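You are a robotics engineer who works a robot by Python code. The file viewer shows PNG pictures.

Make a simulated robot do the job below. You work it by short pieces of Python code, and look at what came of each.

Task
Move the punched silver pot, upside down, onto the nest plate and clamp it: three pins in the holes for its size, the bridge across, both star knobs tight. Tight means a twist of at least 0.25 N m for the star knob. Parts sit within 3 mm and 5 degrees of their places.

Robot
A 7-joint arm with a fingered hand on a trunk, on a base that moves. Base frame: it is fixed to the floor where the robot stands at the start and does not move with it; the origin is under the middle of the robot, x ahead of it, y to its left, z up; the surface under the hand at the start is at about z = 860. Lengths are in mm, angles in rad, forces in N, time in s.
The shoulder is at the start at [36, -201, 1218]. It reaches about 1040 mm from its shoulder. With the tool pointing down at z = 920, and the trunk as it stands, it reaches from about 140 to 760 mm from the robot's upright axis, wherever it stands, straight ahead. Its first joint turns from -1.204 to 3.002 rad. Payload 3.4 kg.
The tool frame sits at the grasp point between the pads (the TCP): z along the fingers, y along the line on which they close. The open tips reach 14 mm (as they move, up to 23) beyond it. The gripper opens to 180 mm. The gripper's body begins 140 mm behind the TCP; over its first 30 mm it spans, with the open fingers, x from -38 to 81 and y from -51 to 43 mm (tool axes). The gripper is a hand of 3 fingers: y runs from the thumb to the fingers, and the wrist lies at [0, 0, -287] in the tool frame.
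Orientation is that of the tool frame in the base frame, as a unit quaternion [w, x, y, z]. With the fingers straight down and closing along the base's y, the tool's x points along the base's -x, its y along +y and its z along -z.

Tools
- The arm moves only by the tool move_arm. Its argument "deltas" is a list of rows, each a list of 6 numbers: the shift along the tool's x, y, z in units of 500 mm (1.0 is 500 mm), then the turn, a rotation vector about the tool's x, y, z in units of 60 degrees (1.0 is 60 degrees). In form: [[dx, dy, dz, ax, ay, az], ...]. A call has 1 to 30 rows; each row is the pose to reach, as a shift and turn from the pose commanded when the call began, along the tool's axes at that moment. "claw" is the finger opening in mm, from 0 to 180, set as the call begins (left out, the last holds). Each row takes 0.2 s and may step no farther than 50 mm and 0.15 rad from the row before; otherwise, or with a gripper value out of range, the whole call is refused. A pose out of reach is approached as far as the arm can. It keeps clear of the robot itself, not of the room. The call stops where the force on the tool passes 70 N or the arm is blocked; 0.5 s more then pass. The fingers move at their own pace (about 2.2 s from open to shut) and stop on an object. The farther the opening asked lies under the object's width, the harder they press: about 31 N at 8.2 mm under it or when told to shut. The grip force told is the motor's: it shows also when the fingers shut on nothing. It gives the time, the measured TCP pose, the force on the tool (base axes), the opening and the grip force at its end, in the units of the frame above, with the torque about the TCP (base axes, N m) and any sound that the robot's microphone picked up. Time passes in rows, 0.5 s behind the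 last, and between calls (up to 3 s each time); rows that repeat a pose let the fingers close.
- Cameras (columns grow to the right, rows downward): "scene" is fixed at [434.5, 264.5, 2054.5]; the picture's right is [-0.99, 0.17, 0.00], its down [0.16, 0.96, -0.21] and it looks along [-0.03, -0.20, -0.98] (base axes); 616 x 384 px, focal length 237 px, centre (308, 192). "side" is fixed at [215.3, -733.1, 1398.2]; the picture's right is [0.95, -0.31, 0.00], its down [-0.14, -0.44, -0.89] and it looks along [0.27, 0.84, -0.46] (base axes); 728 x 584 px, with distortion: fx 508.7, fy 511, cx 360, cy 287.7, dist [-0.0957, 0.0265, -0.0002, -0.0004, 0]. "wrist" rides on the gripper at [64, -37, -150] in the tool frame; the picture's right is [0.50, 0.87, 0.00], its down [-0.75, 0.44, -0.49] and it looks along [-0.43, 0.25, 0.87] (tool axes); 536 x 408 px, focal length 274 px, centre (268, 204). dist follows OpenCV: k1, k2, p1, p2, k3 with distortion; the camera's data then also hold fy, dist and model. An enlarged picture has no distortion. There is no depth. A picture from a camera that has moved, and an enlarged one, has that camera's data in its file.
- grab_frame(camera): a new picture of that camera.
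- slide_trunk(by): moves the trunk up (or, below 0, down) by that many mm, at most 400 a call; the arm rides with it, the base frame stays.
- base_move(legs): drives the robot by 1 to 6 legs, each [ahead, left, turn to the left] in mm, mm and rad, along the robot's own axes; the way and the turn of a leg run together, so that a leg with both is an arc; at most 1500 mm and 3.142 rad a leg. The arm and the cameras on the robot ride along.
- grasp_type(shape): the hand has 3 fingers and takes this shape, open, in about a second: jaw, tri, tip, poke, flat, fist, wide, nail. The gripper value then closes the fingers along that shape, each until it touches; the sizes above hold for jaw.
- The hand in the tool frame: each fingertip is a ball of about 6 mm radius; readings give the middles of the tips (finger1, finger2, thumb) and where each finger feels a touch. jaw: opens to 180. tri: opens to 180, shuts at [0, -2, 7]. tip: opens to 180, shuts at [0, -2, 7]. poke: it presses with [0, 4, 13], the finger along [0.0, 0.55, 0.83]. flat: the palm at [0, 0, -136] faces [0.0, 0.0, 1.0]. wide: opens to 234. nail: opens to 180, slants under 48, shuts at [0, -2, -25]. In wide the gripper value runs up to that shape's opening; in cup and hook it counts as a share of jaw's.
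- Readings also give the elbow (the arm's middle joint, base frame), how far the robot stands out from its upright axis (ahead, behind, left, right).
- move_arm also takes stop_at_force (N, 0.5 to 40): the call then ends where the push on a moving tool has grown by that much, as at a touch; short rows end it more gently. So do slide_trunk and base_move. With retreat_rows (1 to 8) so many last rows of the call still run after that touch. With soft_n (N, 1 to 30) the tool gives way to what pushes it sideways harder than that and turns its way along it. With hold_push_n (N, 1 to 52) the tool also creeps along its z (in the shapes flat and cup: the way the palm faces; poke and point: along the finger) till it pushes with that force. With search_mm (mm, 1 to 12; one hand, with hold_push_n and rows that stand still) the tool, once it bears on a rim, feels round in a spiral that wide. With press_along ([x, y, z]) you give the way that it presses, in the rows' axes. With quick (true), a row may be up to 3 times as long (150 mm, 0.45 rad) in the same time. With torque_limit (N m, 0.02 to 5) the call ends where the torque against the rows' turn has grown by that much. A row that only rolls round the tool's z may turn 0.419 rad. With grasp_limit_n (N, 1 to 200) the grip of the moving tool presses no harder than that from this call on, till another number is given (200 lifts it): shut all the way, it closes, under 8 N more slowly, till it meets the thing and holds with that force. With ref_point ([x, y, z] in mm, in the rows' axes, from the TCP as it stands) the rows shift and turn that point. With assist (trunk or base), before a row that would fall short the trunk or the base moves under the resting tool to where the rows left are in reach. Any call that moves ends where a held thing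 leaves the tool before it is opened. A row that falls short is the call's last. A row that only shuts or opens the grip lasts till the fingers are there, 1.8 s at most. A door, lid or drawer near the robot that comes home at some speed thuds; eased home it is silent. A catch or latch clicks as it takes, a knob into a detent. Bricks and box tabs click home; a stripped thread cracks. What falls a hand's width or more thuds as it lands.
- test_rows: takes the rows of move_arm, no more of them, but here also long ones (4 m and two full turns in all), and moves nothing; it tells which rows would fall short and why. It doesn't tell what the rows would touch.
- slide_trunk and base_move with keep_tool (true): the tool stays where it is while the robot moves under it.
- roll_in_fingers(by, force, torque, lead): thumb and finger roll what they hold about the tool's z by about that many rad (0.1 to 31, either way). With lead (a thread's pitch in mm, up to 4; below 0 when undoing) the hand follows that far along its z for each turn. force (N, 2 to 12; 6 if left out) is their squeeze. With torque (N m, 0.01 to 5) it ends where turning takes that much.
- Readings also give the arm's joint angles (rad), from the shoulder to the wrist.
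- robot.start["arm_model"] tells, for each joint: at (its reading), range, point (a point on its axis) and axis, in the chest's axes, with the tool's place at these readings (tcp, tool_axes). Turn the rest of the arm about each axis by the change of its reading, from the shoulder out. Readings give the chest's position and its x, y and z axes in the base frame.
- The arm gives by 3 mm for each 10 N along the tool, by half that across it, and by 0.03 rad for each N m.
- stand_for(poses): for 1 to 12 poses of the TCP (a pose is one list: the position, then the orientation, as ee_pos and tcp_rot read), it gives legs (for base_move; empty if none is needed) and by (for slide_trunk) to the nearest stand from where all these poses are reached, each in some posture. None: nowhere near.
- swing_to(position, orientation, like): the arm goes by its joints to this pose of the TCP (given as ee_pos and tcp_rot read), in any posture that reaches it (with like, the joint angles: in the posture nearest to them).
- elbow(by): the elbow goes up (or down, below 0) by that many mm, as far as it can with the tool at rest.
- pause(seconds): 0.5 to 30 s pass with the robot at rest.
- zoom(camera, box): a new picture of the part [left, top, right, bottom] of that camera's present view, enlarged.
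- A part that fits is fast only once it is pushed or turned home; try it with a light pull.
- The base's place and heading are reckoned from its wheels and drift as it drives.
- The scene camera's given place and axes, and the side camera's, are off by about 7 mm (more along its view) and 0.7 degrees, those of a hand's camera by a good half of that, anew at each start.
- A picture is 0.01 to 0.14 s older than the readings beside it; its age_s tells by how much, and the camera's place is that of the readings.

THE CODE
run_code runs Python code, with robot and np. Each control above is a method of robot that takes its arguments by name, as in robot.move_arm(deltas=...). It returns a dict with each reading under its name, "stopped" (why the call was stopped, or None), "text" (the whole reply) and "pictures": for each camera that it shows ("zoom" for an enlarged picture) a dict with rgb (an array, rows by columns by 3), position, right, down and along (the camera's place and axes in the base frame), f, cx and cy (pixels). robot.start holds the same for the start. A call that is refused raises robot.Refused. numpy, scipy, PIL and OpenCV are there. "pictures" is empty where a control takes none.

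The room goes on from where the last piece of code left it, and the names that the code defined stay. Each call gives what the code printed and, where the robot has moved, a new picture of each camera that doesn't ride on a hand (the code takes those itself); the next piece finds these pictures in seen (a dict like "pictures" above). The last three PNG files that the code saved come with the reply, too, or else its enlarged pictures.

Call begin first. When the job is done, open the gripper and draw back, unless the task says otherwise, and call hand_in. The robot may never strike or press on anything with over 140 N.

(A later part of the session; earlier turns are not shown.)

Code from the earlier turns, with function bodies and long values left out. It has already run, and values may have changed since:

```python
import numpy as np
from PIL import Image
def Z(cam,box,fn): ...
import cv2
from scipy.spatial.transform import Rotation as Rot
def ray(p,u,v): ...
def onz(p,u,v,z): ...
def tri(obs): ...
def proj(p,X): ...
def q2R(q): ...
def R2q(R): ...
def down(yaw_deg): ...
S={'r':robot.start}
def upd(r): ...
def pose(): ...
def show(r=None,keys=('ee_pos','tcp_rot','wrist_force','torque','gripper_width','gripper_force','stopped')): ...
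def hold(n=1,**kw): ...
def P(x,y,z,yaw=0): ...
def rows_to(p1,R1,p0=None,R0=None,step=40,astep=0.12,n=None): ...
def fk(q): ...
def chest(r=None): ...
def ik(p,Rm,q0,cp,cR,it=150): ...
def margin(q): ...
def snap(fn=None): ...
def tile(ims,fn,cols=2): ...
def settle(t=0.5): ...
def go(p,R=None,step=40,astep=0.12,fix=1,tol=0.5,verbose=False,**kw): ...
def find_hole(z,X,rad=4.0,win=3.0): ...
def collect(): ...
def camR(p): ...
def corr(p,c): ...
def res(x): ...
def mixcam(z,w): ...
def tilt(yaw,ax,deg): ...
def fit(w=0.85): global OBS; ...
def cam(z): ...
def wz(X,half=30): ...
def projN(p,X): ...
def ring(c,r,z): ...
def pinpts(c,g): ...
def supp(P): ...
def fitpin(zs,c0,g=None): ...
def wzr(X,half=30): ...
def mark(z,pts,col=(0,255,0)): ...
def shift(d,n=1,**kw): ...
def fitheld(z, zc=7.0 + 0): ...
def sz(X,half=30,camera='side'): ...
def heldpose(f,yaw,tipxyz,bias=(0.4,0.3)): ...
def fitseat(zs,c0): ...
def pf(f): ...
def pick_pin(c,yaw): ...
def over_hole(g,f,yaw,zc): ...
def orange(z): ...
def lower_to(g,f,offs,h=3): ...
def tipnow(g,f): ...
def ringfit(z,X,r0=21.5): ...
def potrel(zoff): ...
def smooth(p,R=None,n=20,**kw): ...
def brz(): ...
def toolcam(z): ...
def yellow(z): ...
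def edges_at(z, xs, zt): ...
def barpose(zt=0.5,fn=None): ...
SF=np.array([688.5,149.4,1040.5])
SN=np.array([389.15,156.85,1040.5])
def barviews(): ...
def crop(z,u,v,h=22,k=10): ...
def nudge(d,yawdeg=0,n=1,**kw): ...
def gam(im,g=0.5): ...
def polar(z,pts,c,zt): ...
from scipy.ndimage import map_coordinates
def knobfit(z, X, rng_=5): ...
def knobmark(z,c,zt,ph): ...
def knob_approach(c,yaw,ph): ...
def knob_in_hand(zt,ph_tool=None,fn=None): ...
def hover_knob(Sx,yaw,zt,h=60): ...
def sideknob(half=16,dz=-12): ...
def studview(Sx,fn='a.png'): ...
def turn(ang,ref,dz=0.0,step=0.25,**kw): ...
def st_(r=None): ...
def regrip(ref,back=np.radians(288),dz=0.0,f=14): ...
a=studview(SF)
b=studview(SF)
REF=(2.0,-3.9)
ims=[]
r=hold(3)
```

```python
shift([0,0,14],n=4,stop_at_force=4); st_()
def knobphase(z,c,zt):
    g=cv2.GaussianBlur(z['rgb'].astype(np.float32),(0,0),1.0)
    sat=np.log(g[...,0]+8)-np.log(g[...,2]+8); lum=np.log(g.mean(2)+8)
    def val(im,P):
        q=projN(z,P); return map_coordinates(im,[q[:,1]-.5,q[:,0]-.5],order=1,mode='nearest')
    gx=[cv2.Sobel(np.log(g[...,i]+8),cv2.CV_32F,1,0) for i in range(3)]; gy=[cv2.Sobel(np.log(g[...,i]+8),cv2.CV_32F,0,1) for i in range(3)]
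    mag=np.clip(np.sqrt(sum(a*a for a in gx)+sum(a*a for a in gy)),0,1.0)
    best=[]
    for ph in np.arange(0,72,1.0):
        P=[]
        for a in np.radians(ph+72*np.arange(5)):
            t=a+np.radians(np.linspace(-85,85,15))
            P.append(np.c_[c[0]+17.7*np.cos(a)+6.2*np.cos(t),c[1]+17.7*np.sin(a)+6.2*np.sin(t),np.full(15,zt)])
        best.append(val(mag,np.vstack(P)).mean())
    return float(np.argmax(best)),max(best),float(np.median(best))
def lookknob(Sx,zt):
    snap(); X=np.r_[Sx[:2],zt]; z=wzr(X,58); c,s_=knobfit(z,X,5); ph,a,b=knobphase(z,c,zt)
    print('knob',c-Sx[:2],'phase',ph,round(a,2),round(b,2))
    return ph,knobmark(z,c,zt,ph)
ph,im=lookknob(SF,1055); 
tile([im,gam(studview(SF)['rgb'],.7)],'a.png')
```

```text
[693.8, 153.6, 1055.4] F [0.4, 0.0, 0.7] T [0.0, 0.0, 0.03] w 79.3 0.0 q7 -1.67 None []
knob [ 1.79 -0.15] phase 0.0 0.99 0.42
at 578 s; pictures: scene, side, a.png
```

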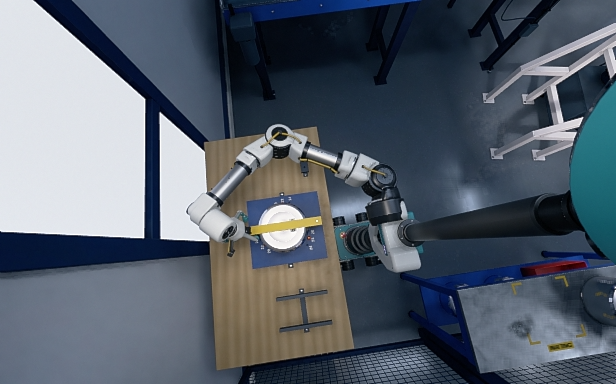

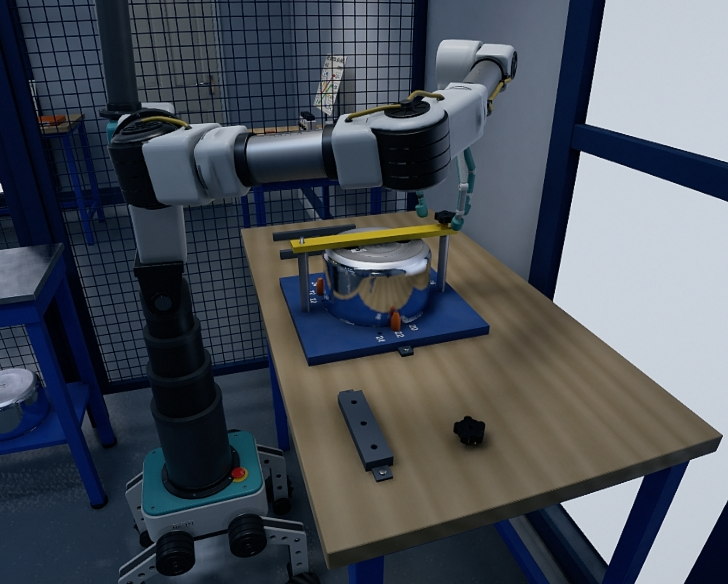

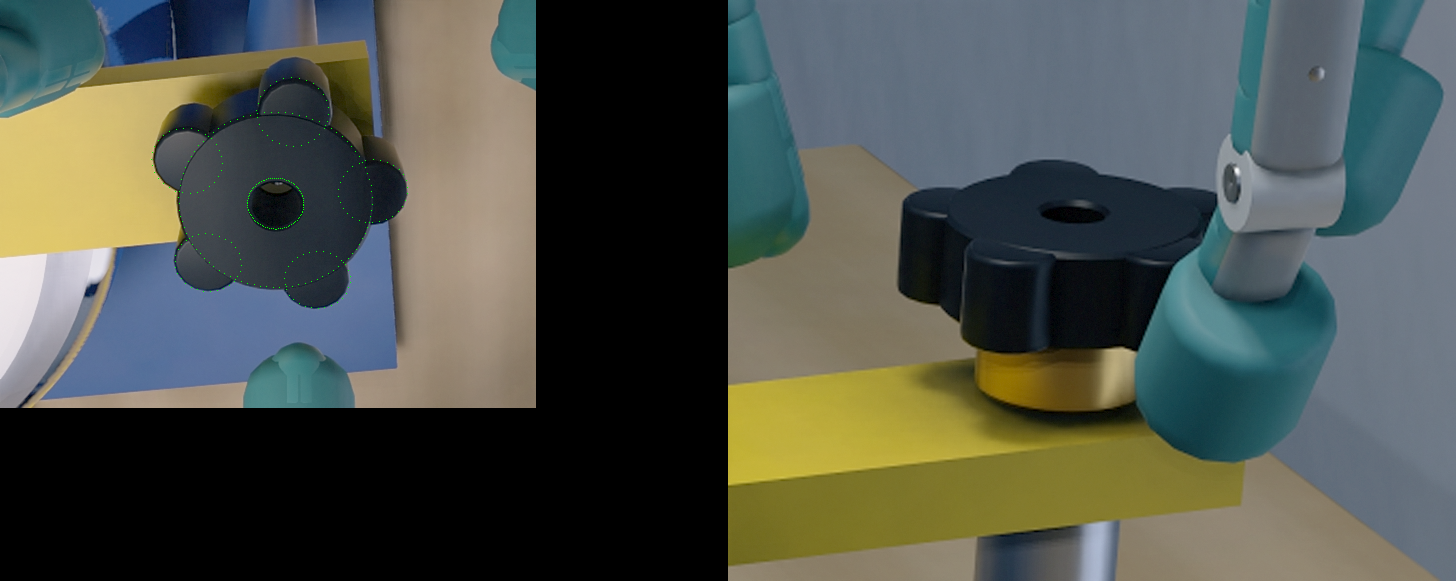

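```python
def q7(): return S['r']['joint angles'][6]
def yawnow():
    x=pose()[1].apply([0,1,0]); return np.degrees(np.arctan2(x[1],x[0]))-90
def set_grip(Sx,ph,ztcp,ref,q7want=-2.3,f=14):
    # open hand, wind to a yaw with the thumb in a valley, centre, close
    assert S['r']['gripper_width']>68 and pose()[0][2]>1051
    y0=yawnow(); ywant=y0+np.degrees(q7()-q7want)
    yaw=ph+126+72*np.round((ywant-ph-126)/72)
    ang=-np.radians(yaw-y0)
    if abs(ang)>0.03:
        turn(ang,ref,step=0.3,stop_at_force=6); assert not S['r']['stopped'],S['r']['stopped']
    R=down(yaw); go(np.r_[Sx[:2],ztcp]-R.apply([ref[0],ref[1],0]),R,fix=1,tol=1.0)
    hold(7,claw=10,grasp_limit_n=f); st_(); print('   tips',S['r']['fingertips'])
def release():
    hold(4,claw=76)
REF=(1.0,-3.5)
set_grip(SF,ph,1056,REF)
turn(np.radians(288),REF,dz=1.0,step=0.17,torque_limit=0.15); st_(); print('   tips',S['r']['fingertips'])
a=studview(SF)
release(); st_(); ph,im=lookknob(SF,1055.5)
tile([im,gam(a['rgb'],.7)],'a.png')
```

```text
[692.9, 148.3, 1056.6] F [0.3, -0.83, 0.25] T [0.0, 0.0, 0.01] w 36.5 14.1 q7 -2.323 None []
   tips [[16.9, 12.4, 5.7], [-17.4, 12.0, 6.0], [-0.4, -24.4, 7.2]]
[692.2, 152.3, 1055.3] F [4.0, 2.3, -0.1] T [0.04, -0.01, 0.05] w 37.5 13.9 q7 2.709 None []
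   tips [[18.4, 9.0, 6.5], [-17.4, 11.1, 6.4], [0.2, -26.8, 7.1]]
[691.8, 152.7, 1054.9] F [0.6, -0.12, 0.03] T [-0.02, -0.03, -0.05] w 75.7 0.0 q7 2.709 None []
knob [-0.94  0.36] phase 4.0 0.91 0.26
at 594 s; pictures: scene, side, a.png
```

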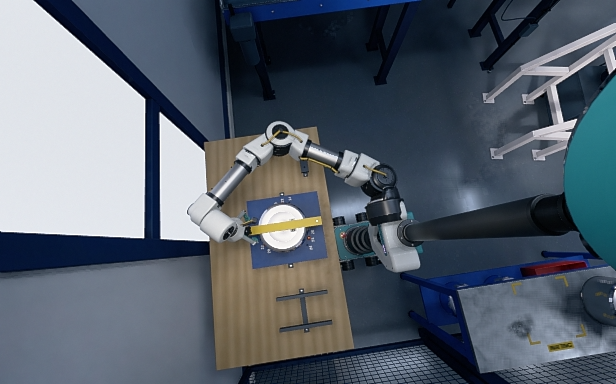

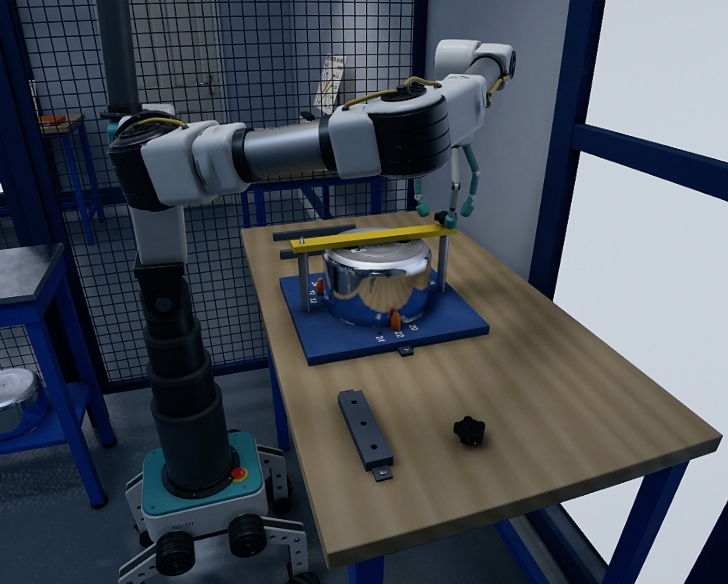

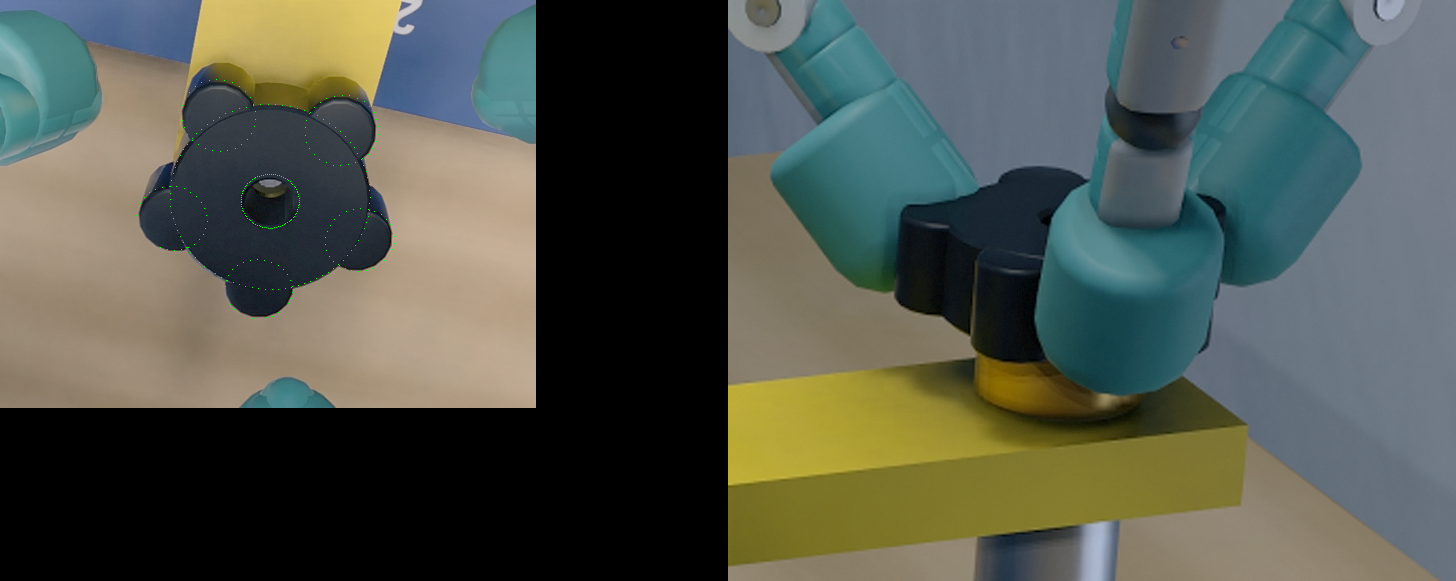

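```python
shift([0,0,60],n=5,stop_at_force=5); 
go([600,-60,1115],down(60),fix=0); go([540,-250,1000],down(126.5),fix=0)
knob_approach(np.array([535.3,-258.0]),126.5,0.5); show()
a=np.array(Image.open('a.png'))
shift([0,0,885-pose()[0][2]])
r=hold(10,claw=10,grasp_limit_n=5); r=hold(5,claw=10,grasp_limit_n=14); show(); print(r['fingertips'],r.get('touch'))
zt=pose()[0][2]-885; ct,zb,c,zz=knob_in_hand(zt); print(zt,ct)
tile([a,knobmark(zb,c,zz,0.5)],'a.png')
```

```text
[ 535.1 -259.4] 0.800000011920929
off [ 0.15  0.34 -0.4 ] 0.800000011920929
{'ee_pos': [533.3, -261.9, 885.4], 'tcp_rot': [0.0, 0.892, -0.453, 0.002], 'wrist_force': [-0.1, -0.7, -0.4], 'torque': [0.05, 0.01, 0.0], 'gripper_width': 75.7, 'gripper_force': 0.0, 'stopped': None}
{'ee_pos': [533.3, -261.9, 885.3], 'tcp_rot': [0.0, 0.892, -0.453, 0.002], 'wrist_force': [0.1, -0.4, 0.2], 'torque': [0.0, 0.02, 0.0], 'gripper_width': 36.8, 'gripper_force': 13.6, 'stopped': None}
[[17.2, 10.3, 5.6], [-18.6, 10.9, 7.6], [0.2, -26.3, 7.0]] [[15.9, 6.9, 5.7], [-17.4, 8.2, 6.3], [0.7, -22.4, 7.3]]
0.2999999999999545 [ 1.03 -3.73  0.31]
at 614 s; pictures: scene, side, a.png
```

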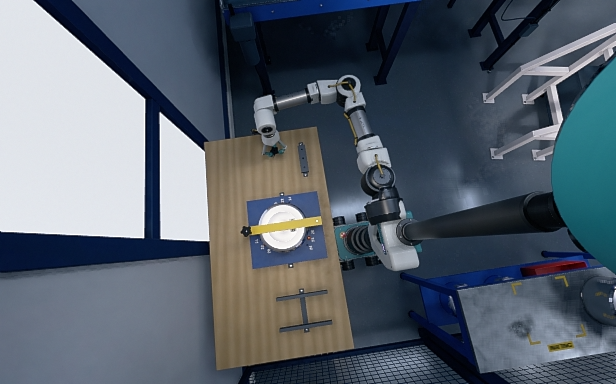

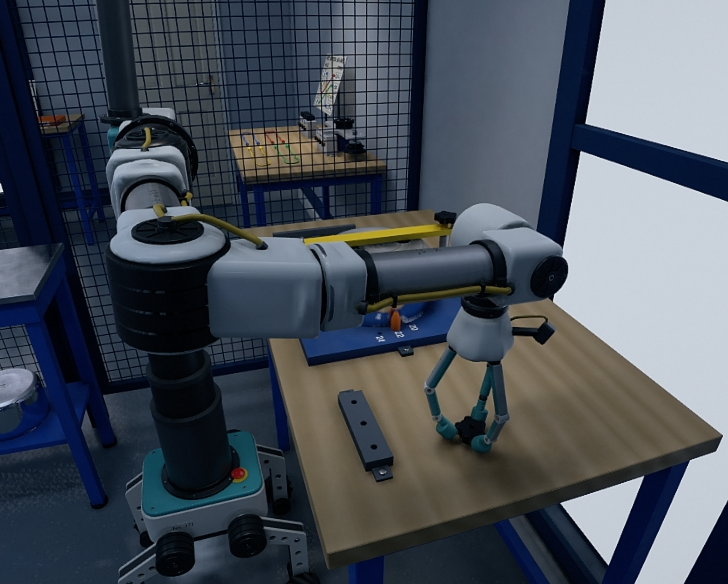

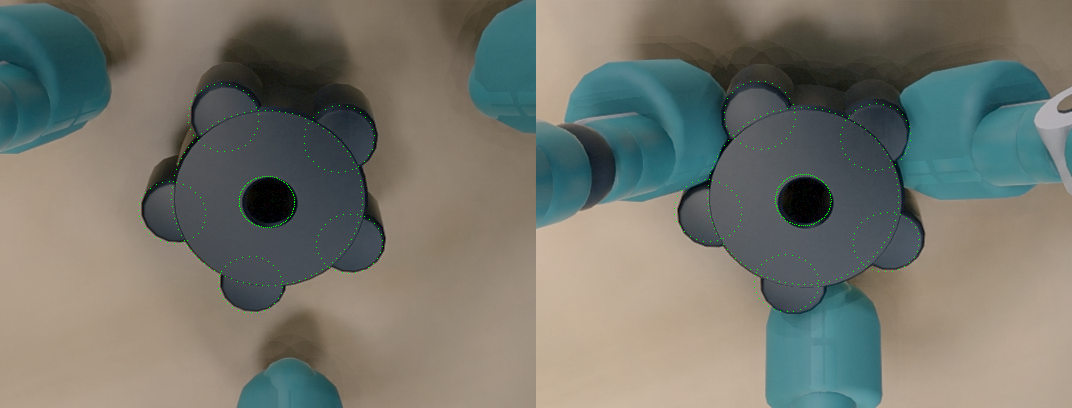

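```python
shift([0,0,80],n=6); go([500,-80,1130],down(200),fix=0,astep=0.14); go([470,100,1130],down(290),fix=0,astep=0.14); st_(); print(S['r']['joint angles'],S['r']['elbow'],S['r']['chest position'])
R=down(305)
rows=rows_to([389,157,1126],R,n=4)+rows_to([389,157,1054],R,n=1)
print(robot.test_rows(deltas=rows)['text'])
cp,cR=chest()
for zz in (1126,1055): print(ik([389,157,zz],R.as_matrix(),S['r']['joint angles'],cp,cR))
```

```text
[466.5, 99.1, 1130.1] F [-0.1, 0.1, -1.6] T [0.0, -0.01, -0.01] w 37.2 14.1 q7 -2.285 None []
[1.976, 0.958, -1.408, 2.089, -1.159, 1.854, -2.285] [377.7, -220.8, 1308.1] [129.9, 269.1, 1221.1]
every row is in reach
fingertips at the last pose, as now bent (base frame): [[386.0, 177.0, 1047.0], [409.0, 148.0, 1048.0], [368.0, 141.0, 1047.0]]
(array([ 2.1 ,  0.86, -1.48,  2.27, -1.03,  1.7 , -2.28]), np.float64(1.7171041084785901e-13), array([ 391.59, -195.31, 1351.56]))
(array([ 1.99,  0.87, -1.56,  2.37, -1.2 ,  1.6 , -2.25]), np.float64(1.24699744040301e-13), array([ 402.55, -199.19, 1318.38]))
at 622 s; pictures: scene, side
```

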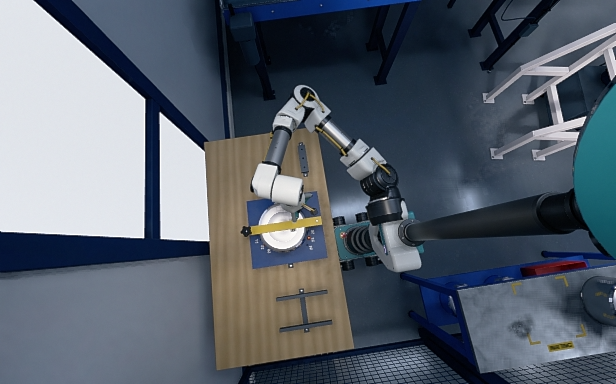

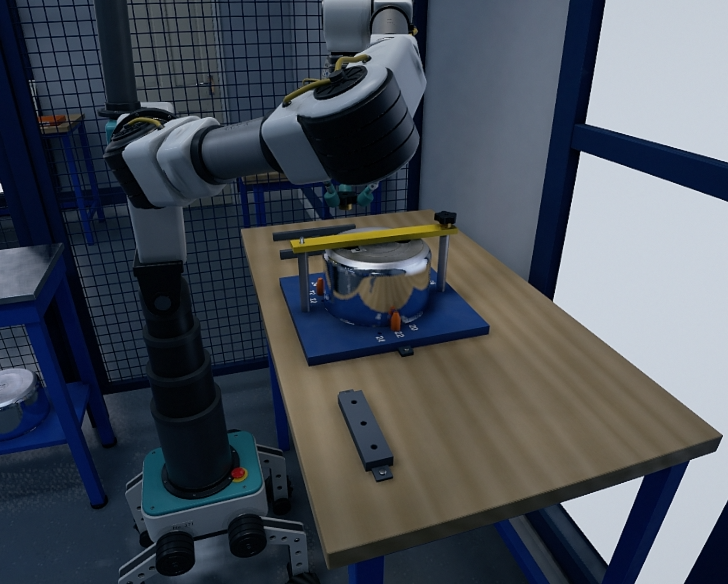

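```python
R=down(312); go(np.r_[SN[:2],1132]-R.apply([1.3,-5.0,0]),R,fix=1); print(S['r']['joint angles'])
ct,zk,c,zz=knob_in_hand(zt); zs_=wzr(SN,24); show(); print('knob in tool',ct)
tile([knobmark(zk,c,zz,0.5+312-126.5),mark(zs_,ring(SN,2.8,SN[2]))],'a.png')
```

```text
[1.979, 0.792, -1.335, 2.246, -1.063, 1.789, -2.339]
{'ee_pos': [394.7, 159.3, 1132.2], 'tcp_rot': [0.003, 0.405, 0.914, -0.001], 'wrist_force': [-1.1, -0.9, 0.2], 'torque': [0.03, -0.02, -0.01], 'gripper_width': 37.2, 'gripper_force': 14.0, 'stopped': None}
knob in tool [-0.83 -3.14  0.31]
at 625 s; pictures: scene, side, a.png
```

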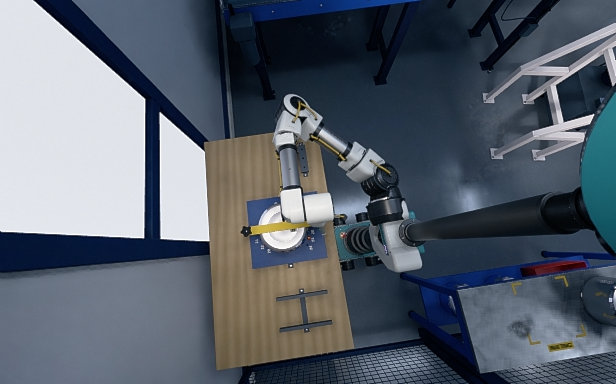

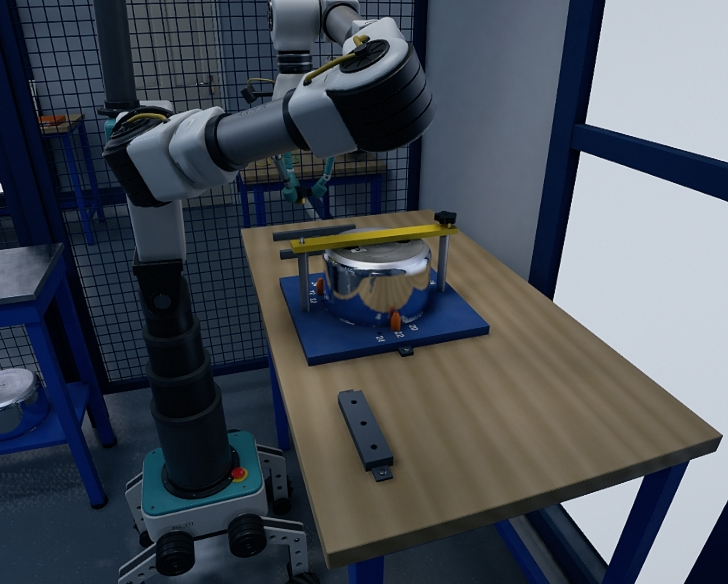

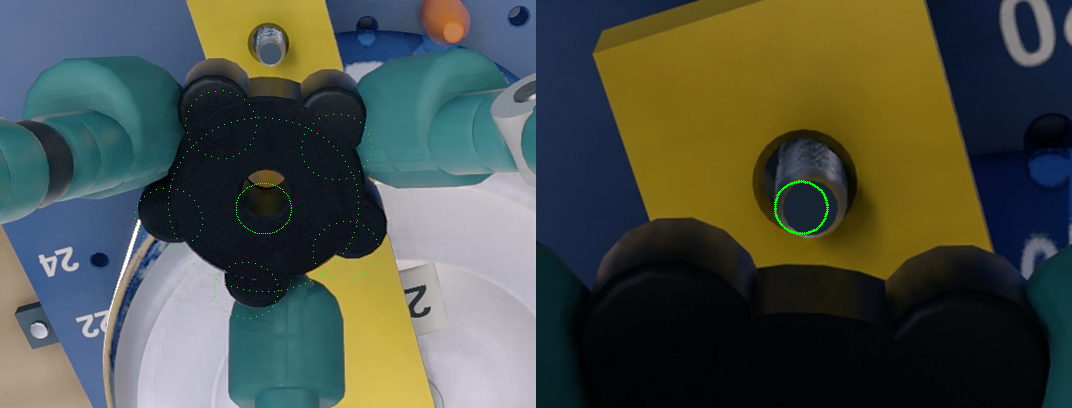

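```python
p0,R0=pose(); kc=onz(zk,266.5,193.5,p0[2]-zt); ct=R0.inv().apply(kc-p0); st=onz(zs_,272,208,1040.5); print(ct,st-SN)
im=knobmark(zk,kc,kc[2],0.5+312-126.5); Image.fromarray(gam(im,0.6)).save('b.png')
d=st-kc; d[2]=1069-p0[2]; tgt=p0+d; print(d)
shift(d,n=6,stop_at_force=3); settle(0.7); show(); print('err',pose()[0]-tgt)
z=studview(SN); print(proj(z,SN),proj(z,SN+[0,0,10]),proj(z,SN+[1,0,0]),proj(z,SN+[0,1,0]))
```

```text
[ 2.13 -4.21  0.28] [0.25 0.67 0.  ]
[ -0.75  -0.53 -63.2 ]
{'ee_pos': [393.4, 158.9, 1070.3], 'tcp_rot': [0.003, 0.405, 0.914, -0.001], 'wrist_force': [0.6, -0.2, -0.6], 'torque': [0.01, -0.01, 0.01], 'gripper_width': 37.3, 'gripper_force': 14.0, 'stopped': None}
err [-0.55  0.13  1.3 ]
[366.19 313.09] [362.18 240.72] [373.76 312.21] [364.55 310.37]
at 629 s; pictures: scene, side, b.png, a.png
```

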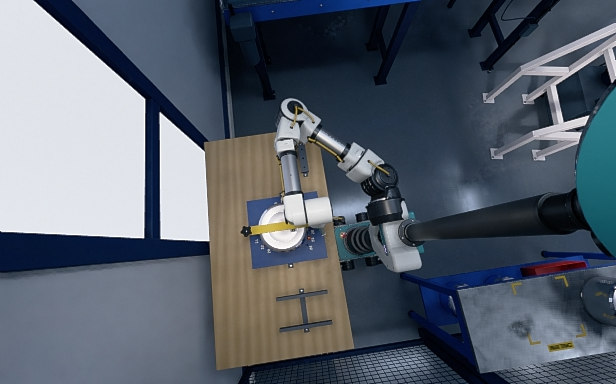

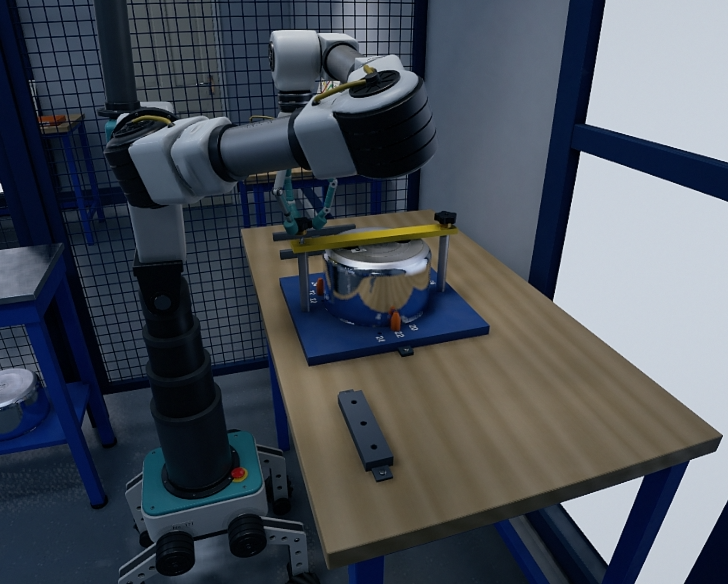

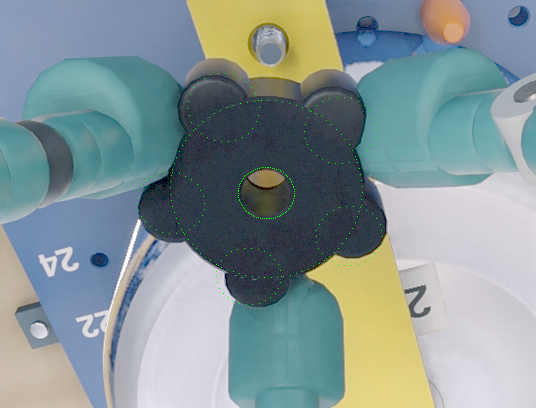

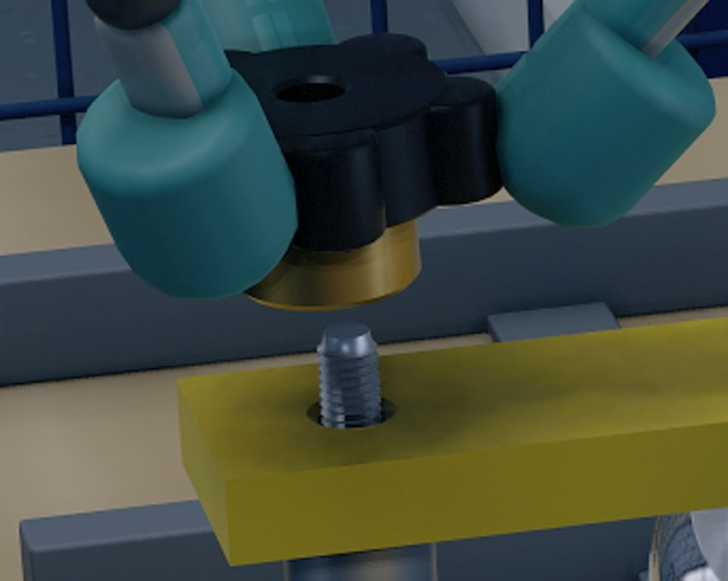

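```python
p0,R0=pose()
dR=Rot.from_rotvec(np.radians(3.3)*np.array([0.19,0.98,0])+np.radians(-1.0)*np.array([0.98,-0.19,0]))
rv=R0.inv().apply(dR.as_rotvec()); dd=R0.inv().apply([1.3,-0.2,-1.0])
upd(robot.move_arm(deltas=[list(np.r_[dd/500*t,rv/(np.pi/3)*t]) for t in (0.5,1)],ref_point=[2.0,-5.0,25.0])); settle(0.7); show()
z=studview(SN)
```

```text
{'ee_pos': [396.5, 158.8, 1069.3], 'tcp_rot': [-0.024, 0.406, 0.913, -0.016], 'wrist_force': [0.1, -0.7, -0.7], 'torque': [0.05, 0.01, 0.04], 'gripper_width': 37.4, 'gripper_force': 13.9, 'stopped': None}
at 631 s; pictures: scene, side, a.png
```

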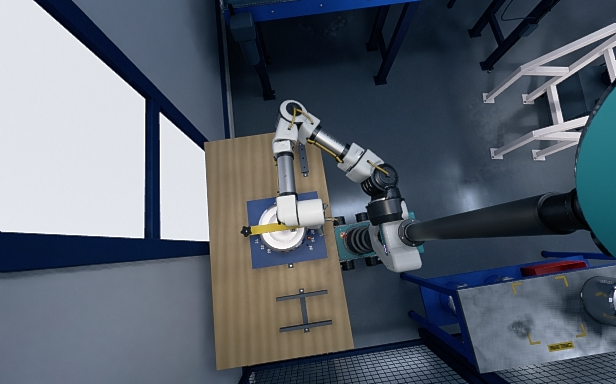

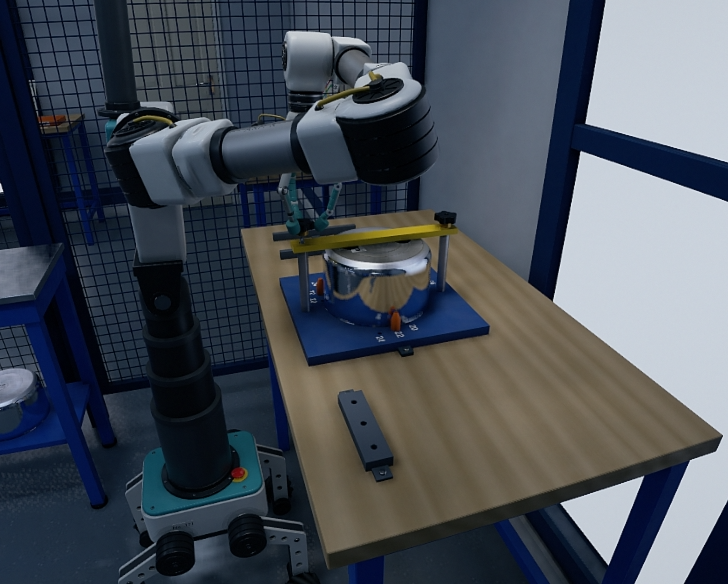

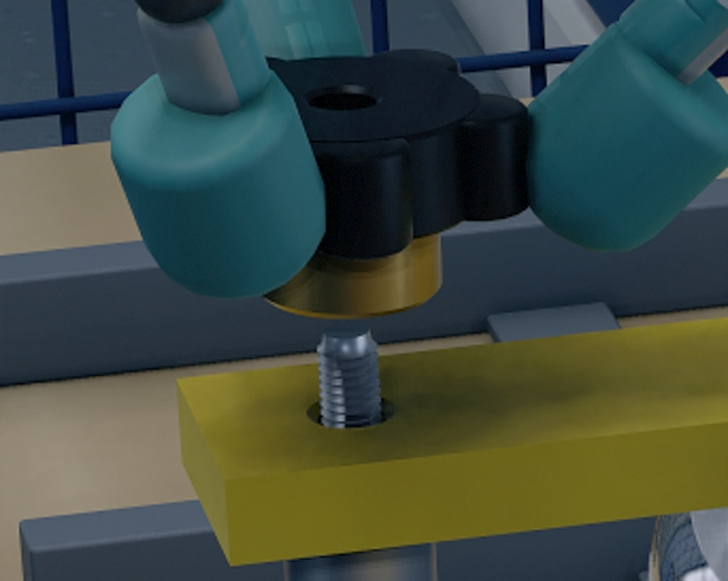

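```python
shift([-0.9,0.2,-1]); settle(0.5); a=studview(SN)
r=shift([0,0,-13],n=12,stop_at_force=3); st_(); r=settle(0.6); st_(); print(r['fingertips'])
b=studview(SN); tile([gam(a['rgb'],.7),gam(b['rgb'],.7)],'a.png')
```

```text
[396.4, 159.2, 1057.4] F [-2.2, 0.0, 0.6] T [0.05, -0.1, -0.01] w 37.4 14.6 q7 -2.349 stopped in row 10: the force on the tool changed by as much as was asked; the commanded pose now lies on the row's line, as far along as the tool got []
[396.6, 159.2, 1057.5] F [-2.95, 0.47, -0.06] T [0.1, -0.08, -0.05] w 37.3 13.4 q7 -2.351 None []
[[18.1, 8.6, 7.2], [-18.2, 10.1, 5.7], [0.4, -27.0, 7.0]]
at 635 s; pictures: scene, side, a.png
```

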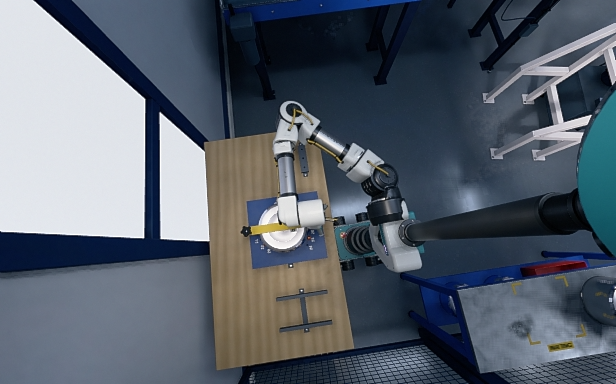

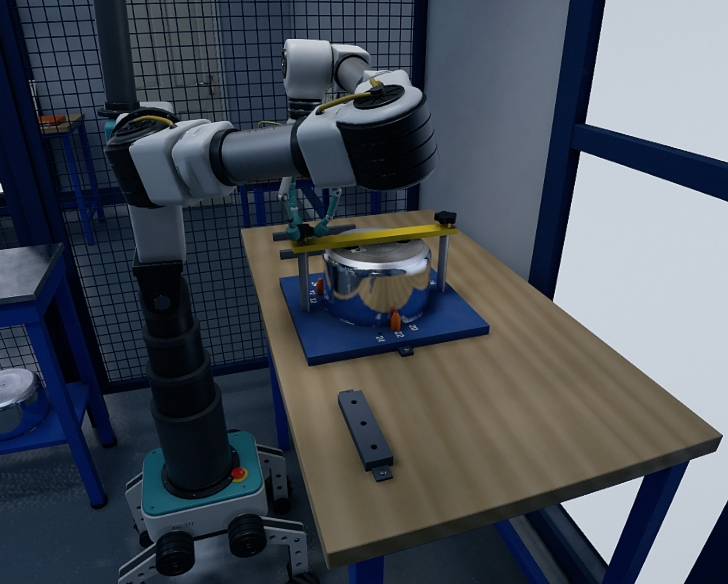

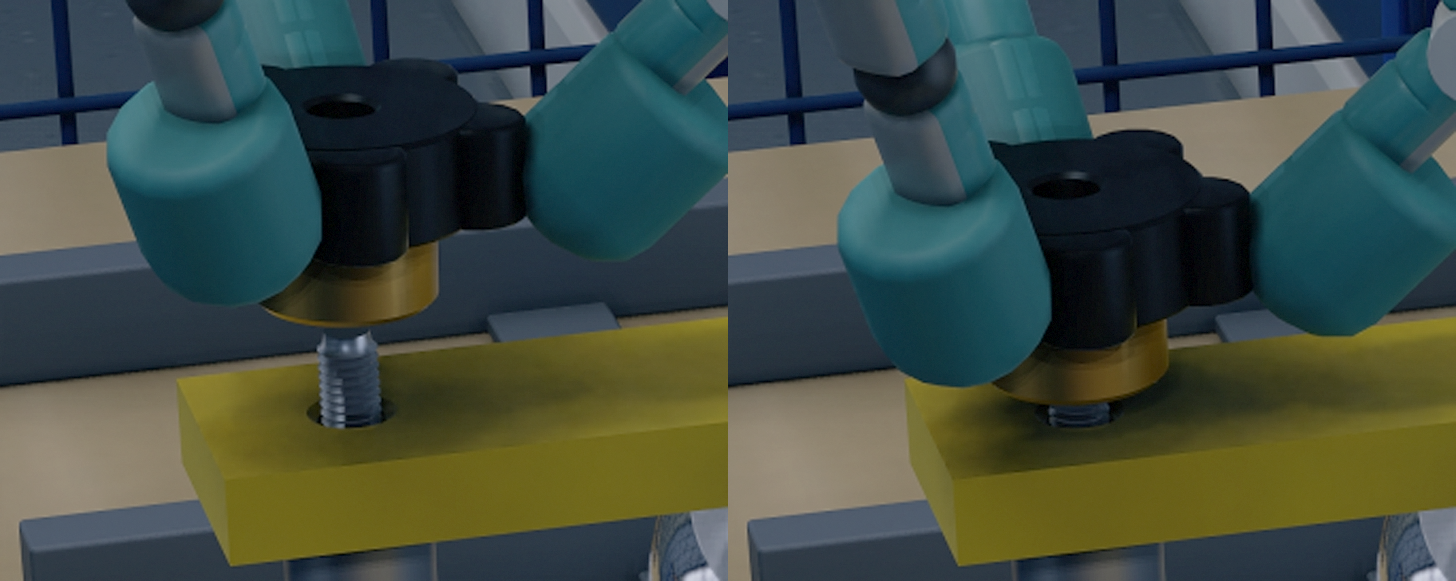

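```python
shift([-1.0,0,-2.5],n=3,stop_at_force=3); st_()
release(); st_(); a=studview(SN)
go(np.r_[SN[:2],1060.5]-down(312).apply([1,-3.5,0]),down(312),fix=1,stop_at_force=5); st_()
ph,im=lookknob(SN,1060); tile([gam(im,.7),gam(a['rgb'],.7)],'a.png'); print((0.5+312-126.5)%72)
```

```text
[396.3, 159.3, 1057.3] F [-1.0, 0.7, 1.8] T [0.02, -0.08, 0.0] w 37.2 13.9 q7 -2.347 None []
[395.7, 160.0, 1057.0] F [0.08, 0.34, 0.78] T [-0.03, 0.0, -0.01] w 76.6 0.0 q7 -2.346 None []
[393.0, 159.5, 1060.7] F [-0.4, 0.1, 0.1] T [-0.01, 0.01, 0.01] w 76.6 0.1 q7 -2.306 None []
knob [ 3.75 -1.67] phase 38.0 0.52 0.44
42.0
at 640 s; pictures: scene, side, a.png
```

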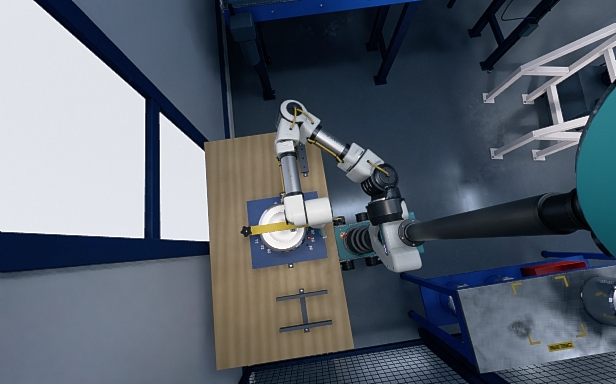

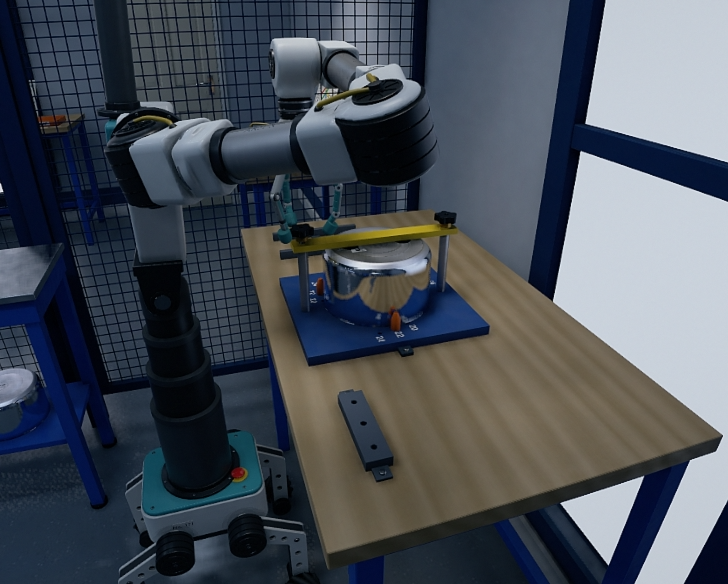

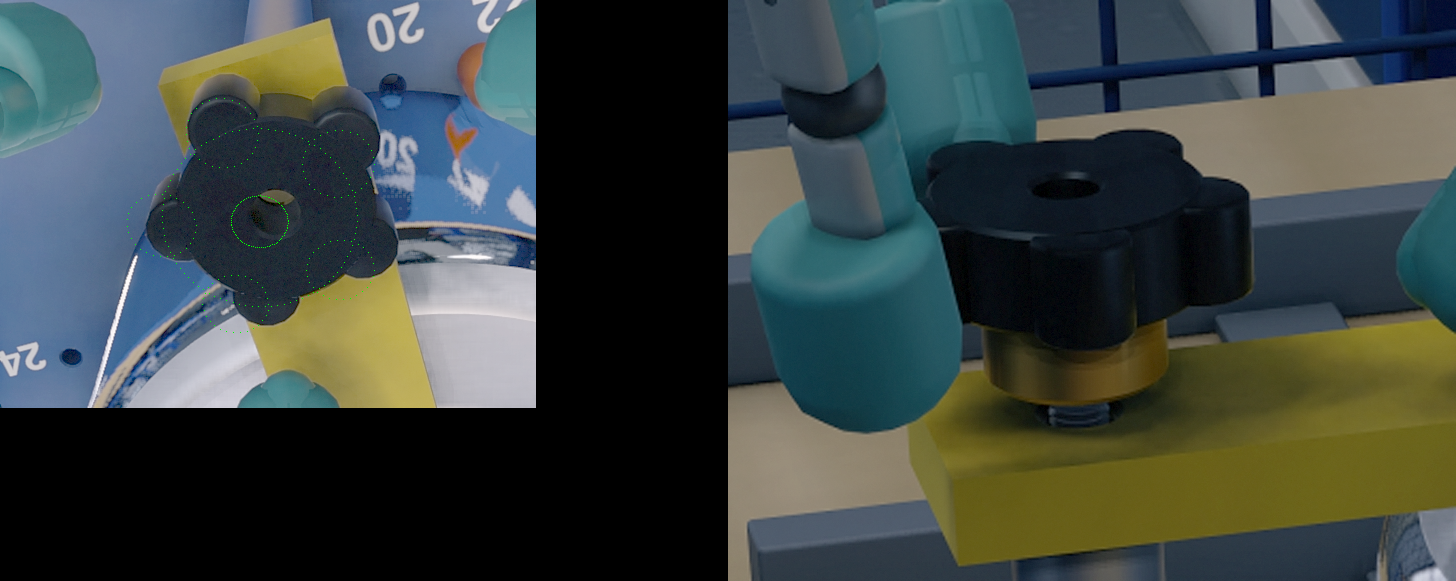

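```python
def lookknob(Sx,zt):
    snap(); X=np.r_[Sx[:2],zt]; z=wzr(X,58)
    g=cv2.GaussianBlur(z['rgb'].astype(np.float32),(0,0),1.2); L=np.log(g+8)
    mag=np.clip(np.sqrt(sum(cv2.Sobel(L[...,i],cv2.CV_32F,1,0)**2+cv2.Sobel(L[...,i],cv2.CV_32F,0,1)**2 for i in range(3))),0,1.0)
    t=np.radians(np.linspace(-85,85,13)); best=(-1,)
    offs=np.array([(a,b) for a in np.arange(-4,4.1,.5) for b in np.arange(-4,4.1,.5)])
    for ph in np.arange(0,72,1.5):
        P=np.vstack([np.c_[17.7*np.cos(a)+6.2*np.cos(a+t),17.7*np.sin(a)+6.2*np.sin(a+t)] for a in np.radians(ph+72*np.arange(5))])
        Q=(P[None]+offs[:,None]+X[:2]).reshape(-1,2); q=projN(z,np.c_[Q,np.full(len(Q),zt)])
        v=map_coordinates(mag,[q[:,1]-.5,q[:,0]-.5],order=1,mode='nearest').reshape(len(offs),-1).mean(1)
        k=v.argmax()
        if v[k]>best[0]: best=(v[k],ph,offs[k])
    print('knob',best[2],'phase',best[1],round(float(best[0]),2))
    return best[1],knobmark(z,X[:2]+best[2],zt,best[1])
ph,im0=lookknob(SN,1060.5)
assert abs(ph-43)<8
REF=(1.2,-3.8)
set_grip(SN,ph,1060.5,REF)
shift([0,0,-2],n=2,stop_at_force=3); st_()
turn(np.radians(288),REF,dz=1.0,step=0.2,torque_limit=0.2); st_(); print('   tips',S['r']['fingertips'])
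release(); a=studview(SN); ph,im=lookknob(SN,1059.5)
tile([gam(im0,.7),gam(im,.7)],'b.png')
```

```text
knob [2.5 2. ] phase 48.0 0.96
[393.9, 160.4, 1060.0] F [-1.18, 0.03, -0.04] T [-0.02, 0.04, 0.01] w 34.7 13.9 q7 -2.414 None []
   tips [[15.3, 10.5, 6.0], [-13.9, 10.2, 5.6], [-0.2, -25.9, 7.0]]
[394.1, 160.7, 1059.8] F [-0.4, 1.6, 1.3] T [-0.08, 0.05, 0.0] w 34.7 13.7 q7 -2.416 None []
[387.1, 162.2, 1057.1] F [-3.9, 0.2, 2.0] T [-0.02, 0.01, 0.01] w 35.2 14.1 q7 2.423 None []
   tips [[15.3, 8.4, 5.9], [-13.0, 10.0, 6.4], [-0.6, -26.8, 6.5]]
knob [-2.  0.] phase 49.5 0.94
at 657 s; pictures: scene, side, a.png, b.png
```

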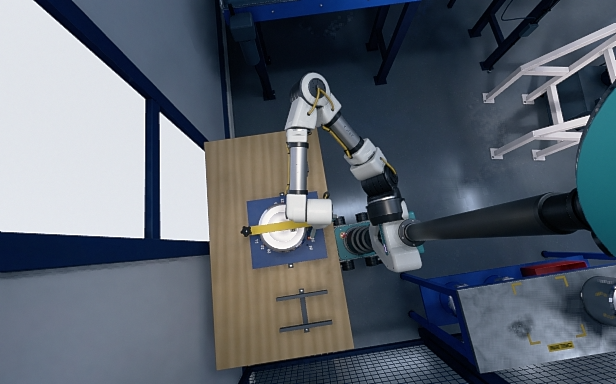

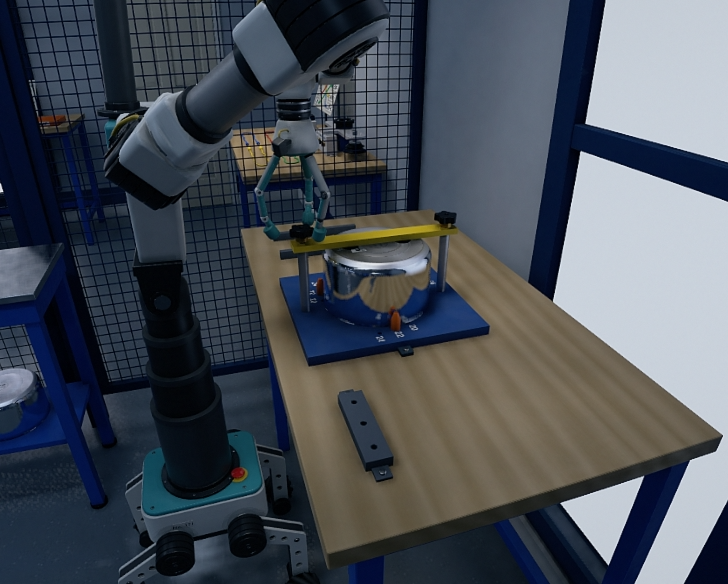

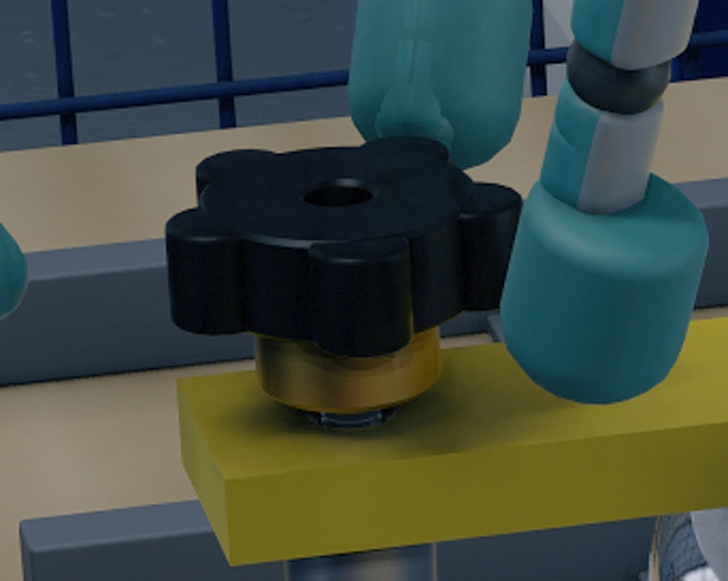

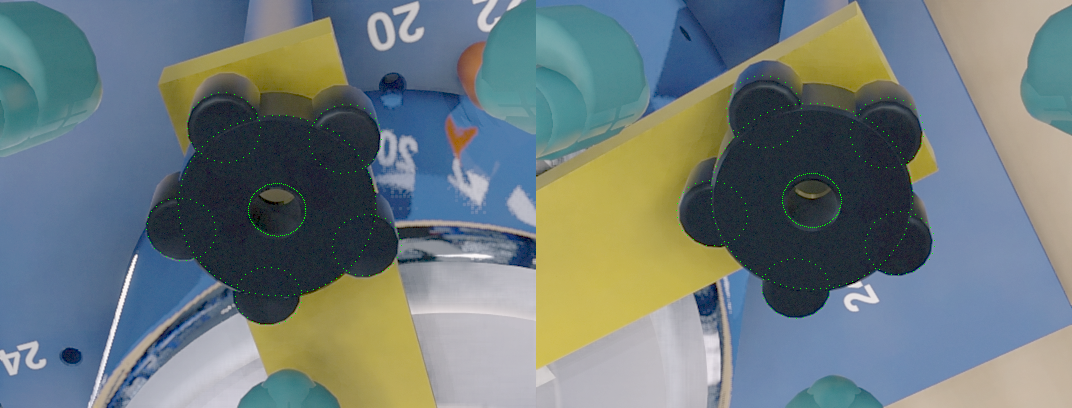

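```python
ims=[]
for k in range(4):
    zt_=1059.6-k
    set_grip(SN,ph,zt_,REF)
    r=turn(np.radians(288),REF,dz=1.0,step=0.17,torque_limit=0.15); st_(); stp=r['stopped']
    release(); ims.append(gam(studview(SN)['rgb'],.7)[120:480,140:560]); ph,im=lookknob(SN,zt_-1)
    if stp or np.linalg.norm(S['r']['wrist_force'])>5: break
tile(ims,'a.png',2)
```

```text
[394.1, 159.2, 1059.8] F [-0.52, -0.5, 0.29] T [-0.03, 0.04, 0.01] w 34.5 10.0 q7 -2.442 None []
   tips [[16.5, 11.4, 5.9], [-16.7, 10.8, 6.6], [0.1, -25.7, 7.2]]
[387.9, 163.2, 1059.6] F [-2.8, 3.1, -0.1] T [-0.02, 0.04, 0.07] w 35.0 13.8 q7 2.456 None []
knob [-1.  1.] phase 48.0 0.95
[393.0, 157.6, 1058.1] F [1.04, -0.66, 0.09] T [-0.01, 0.0, 0.05] w 35.8 14.1 q7 -2.402 None []
   tips [[17.8, 11.4, 6.4], [-18.2, 10.5, 6.8], [0.7, -24.4, 7.0]]
[391.1, 162.8, 1057.6] F [1.3, 8.7, 0.5] T [0.06, 0.04, 0.06] w 36.4 13.9 q7 2.447 None []
knob [-0.5  0. ] phase 49.5 0.96
[393.4, 158.5, 1057.9] F [0.16, -0.16, 0.22] T [0.0, -0.01, 0.0] w 36.3 10.0 q7 -2.431 None []
   tips [[18.6, 12.4, 6.2], [-17.4, 11.3, 7.8], [0.0, -25.4, 7.3]]
[388.7, 161.8, 1057.2] F [0.7, 4.7, 0.6] T [0.03, 0.04, 0.09] w 37.0 14.0 q7 2.457 None []
knob [-0.5  0.5] phase 51.0 0.99
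[392.6, 158.2, 1057.4] F [1.37, 0.06, 0.25] T [0.01, 0.02, -0.02] w 36.2 13.4 q7 -2.452 None []
   tips [[16.4, 12.3, 5.7], [-19.5, 11.8, 5.8], [0.1, -22.7, 7.2]]
[388.6, 161.2, 1054.6] F [3.2, 9.6, 0.1] T [0.05, 0.01, 0.09] w 37.9 14.1 q7 2.384 None []
knob [-0.5  0.5] phase 54.0 0.98
at 732 s; pictures: scene, side, a.png
```

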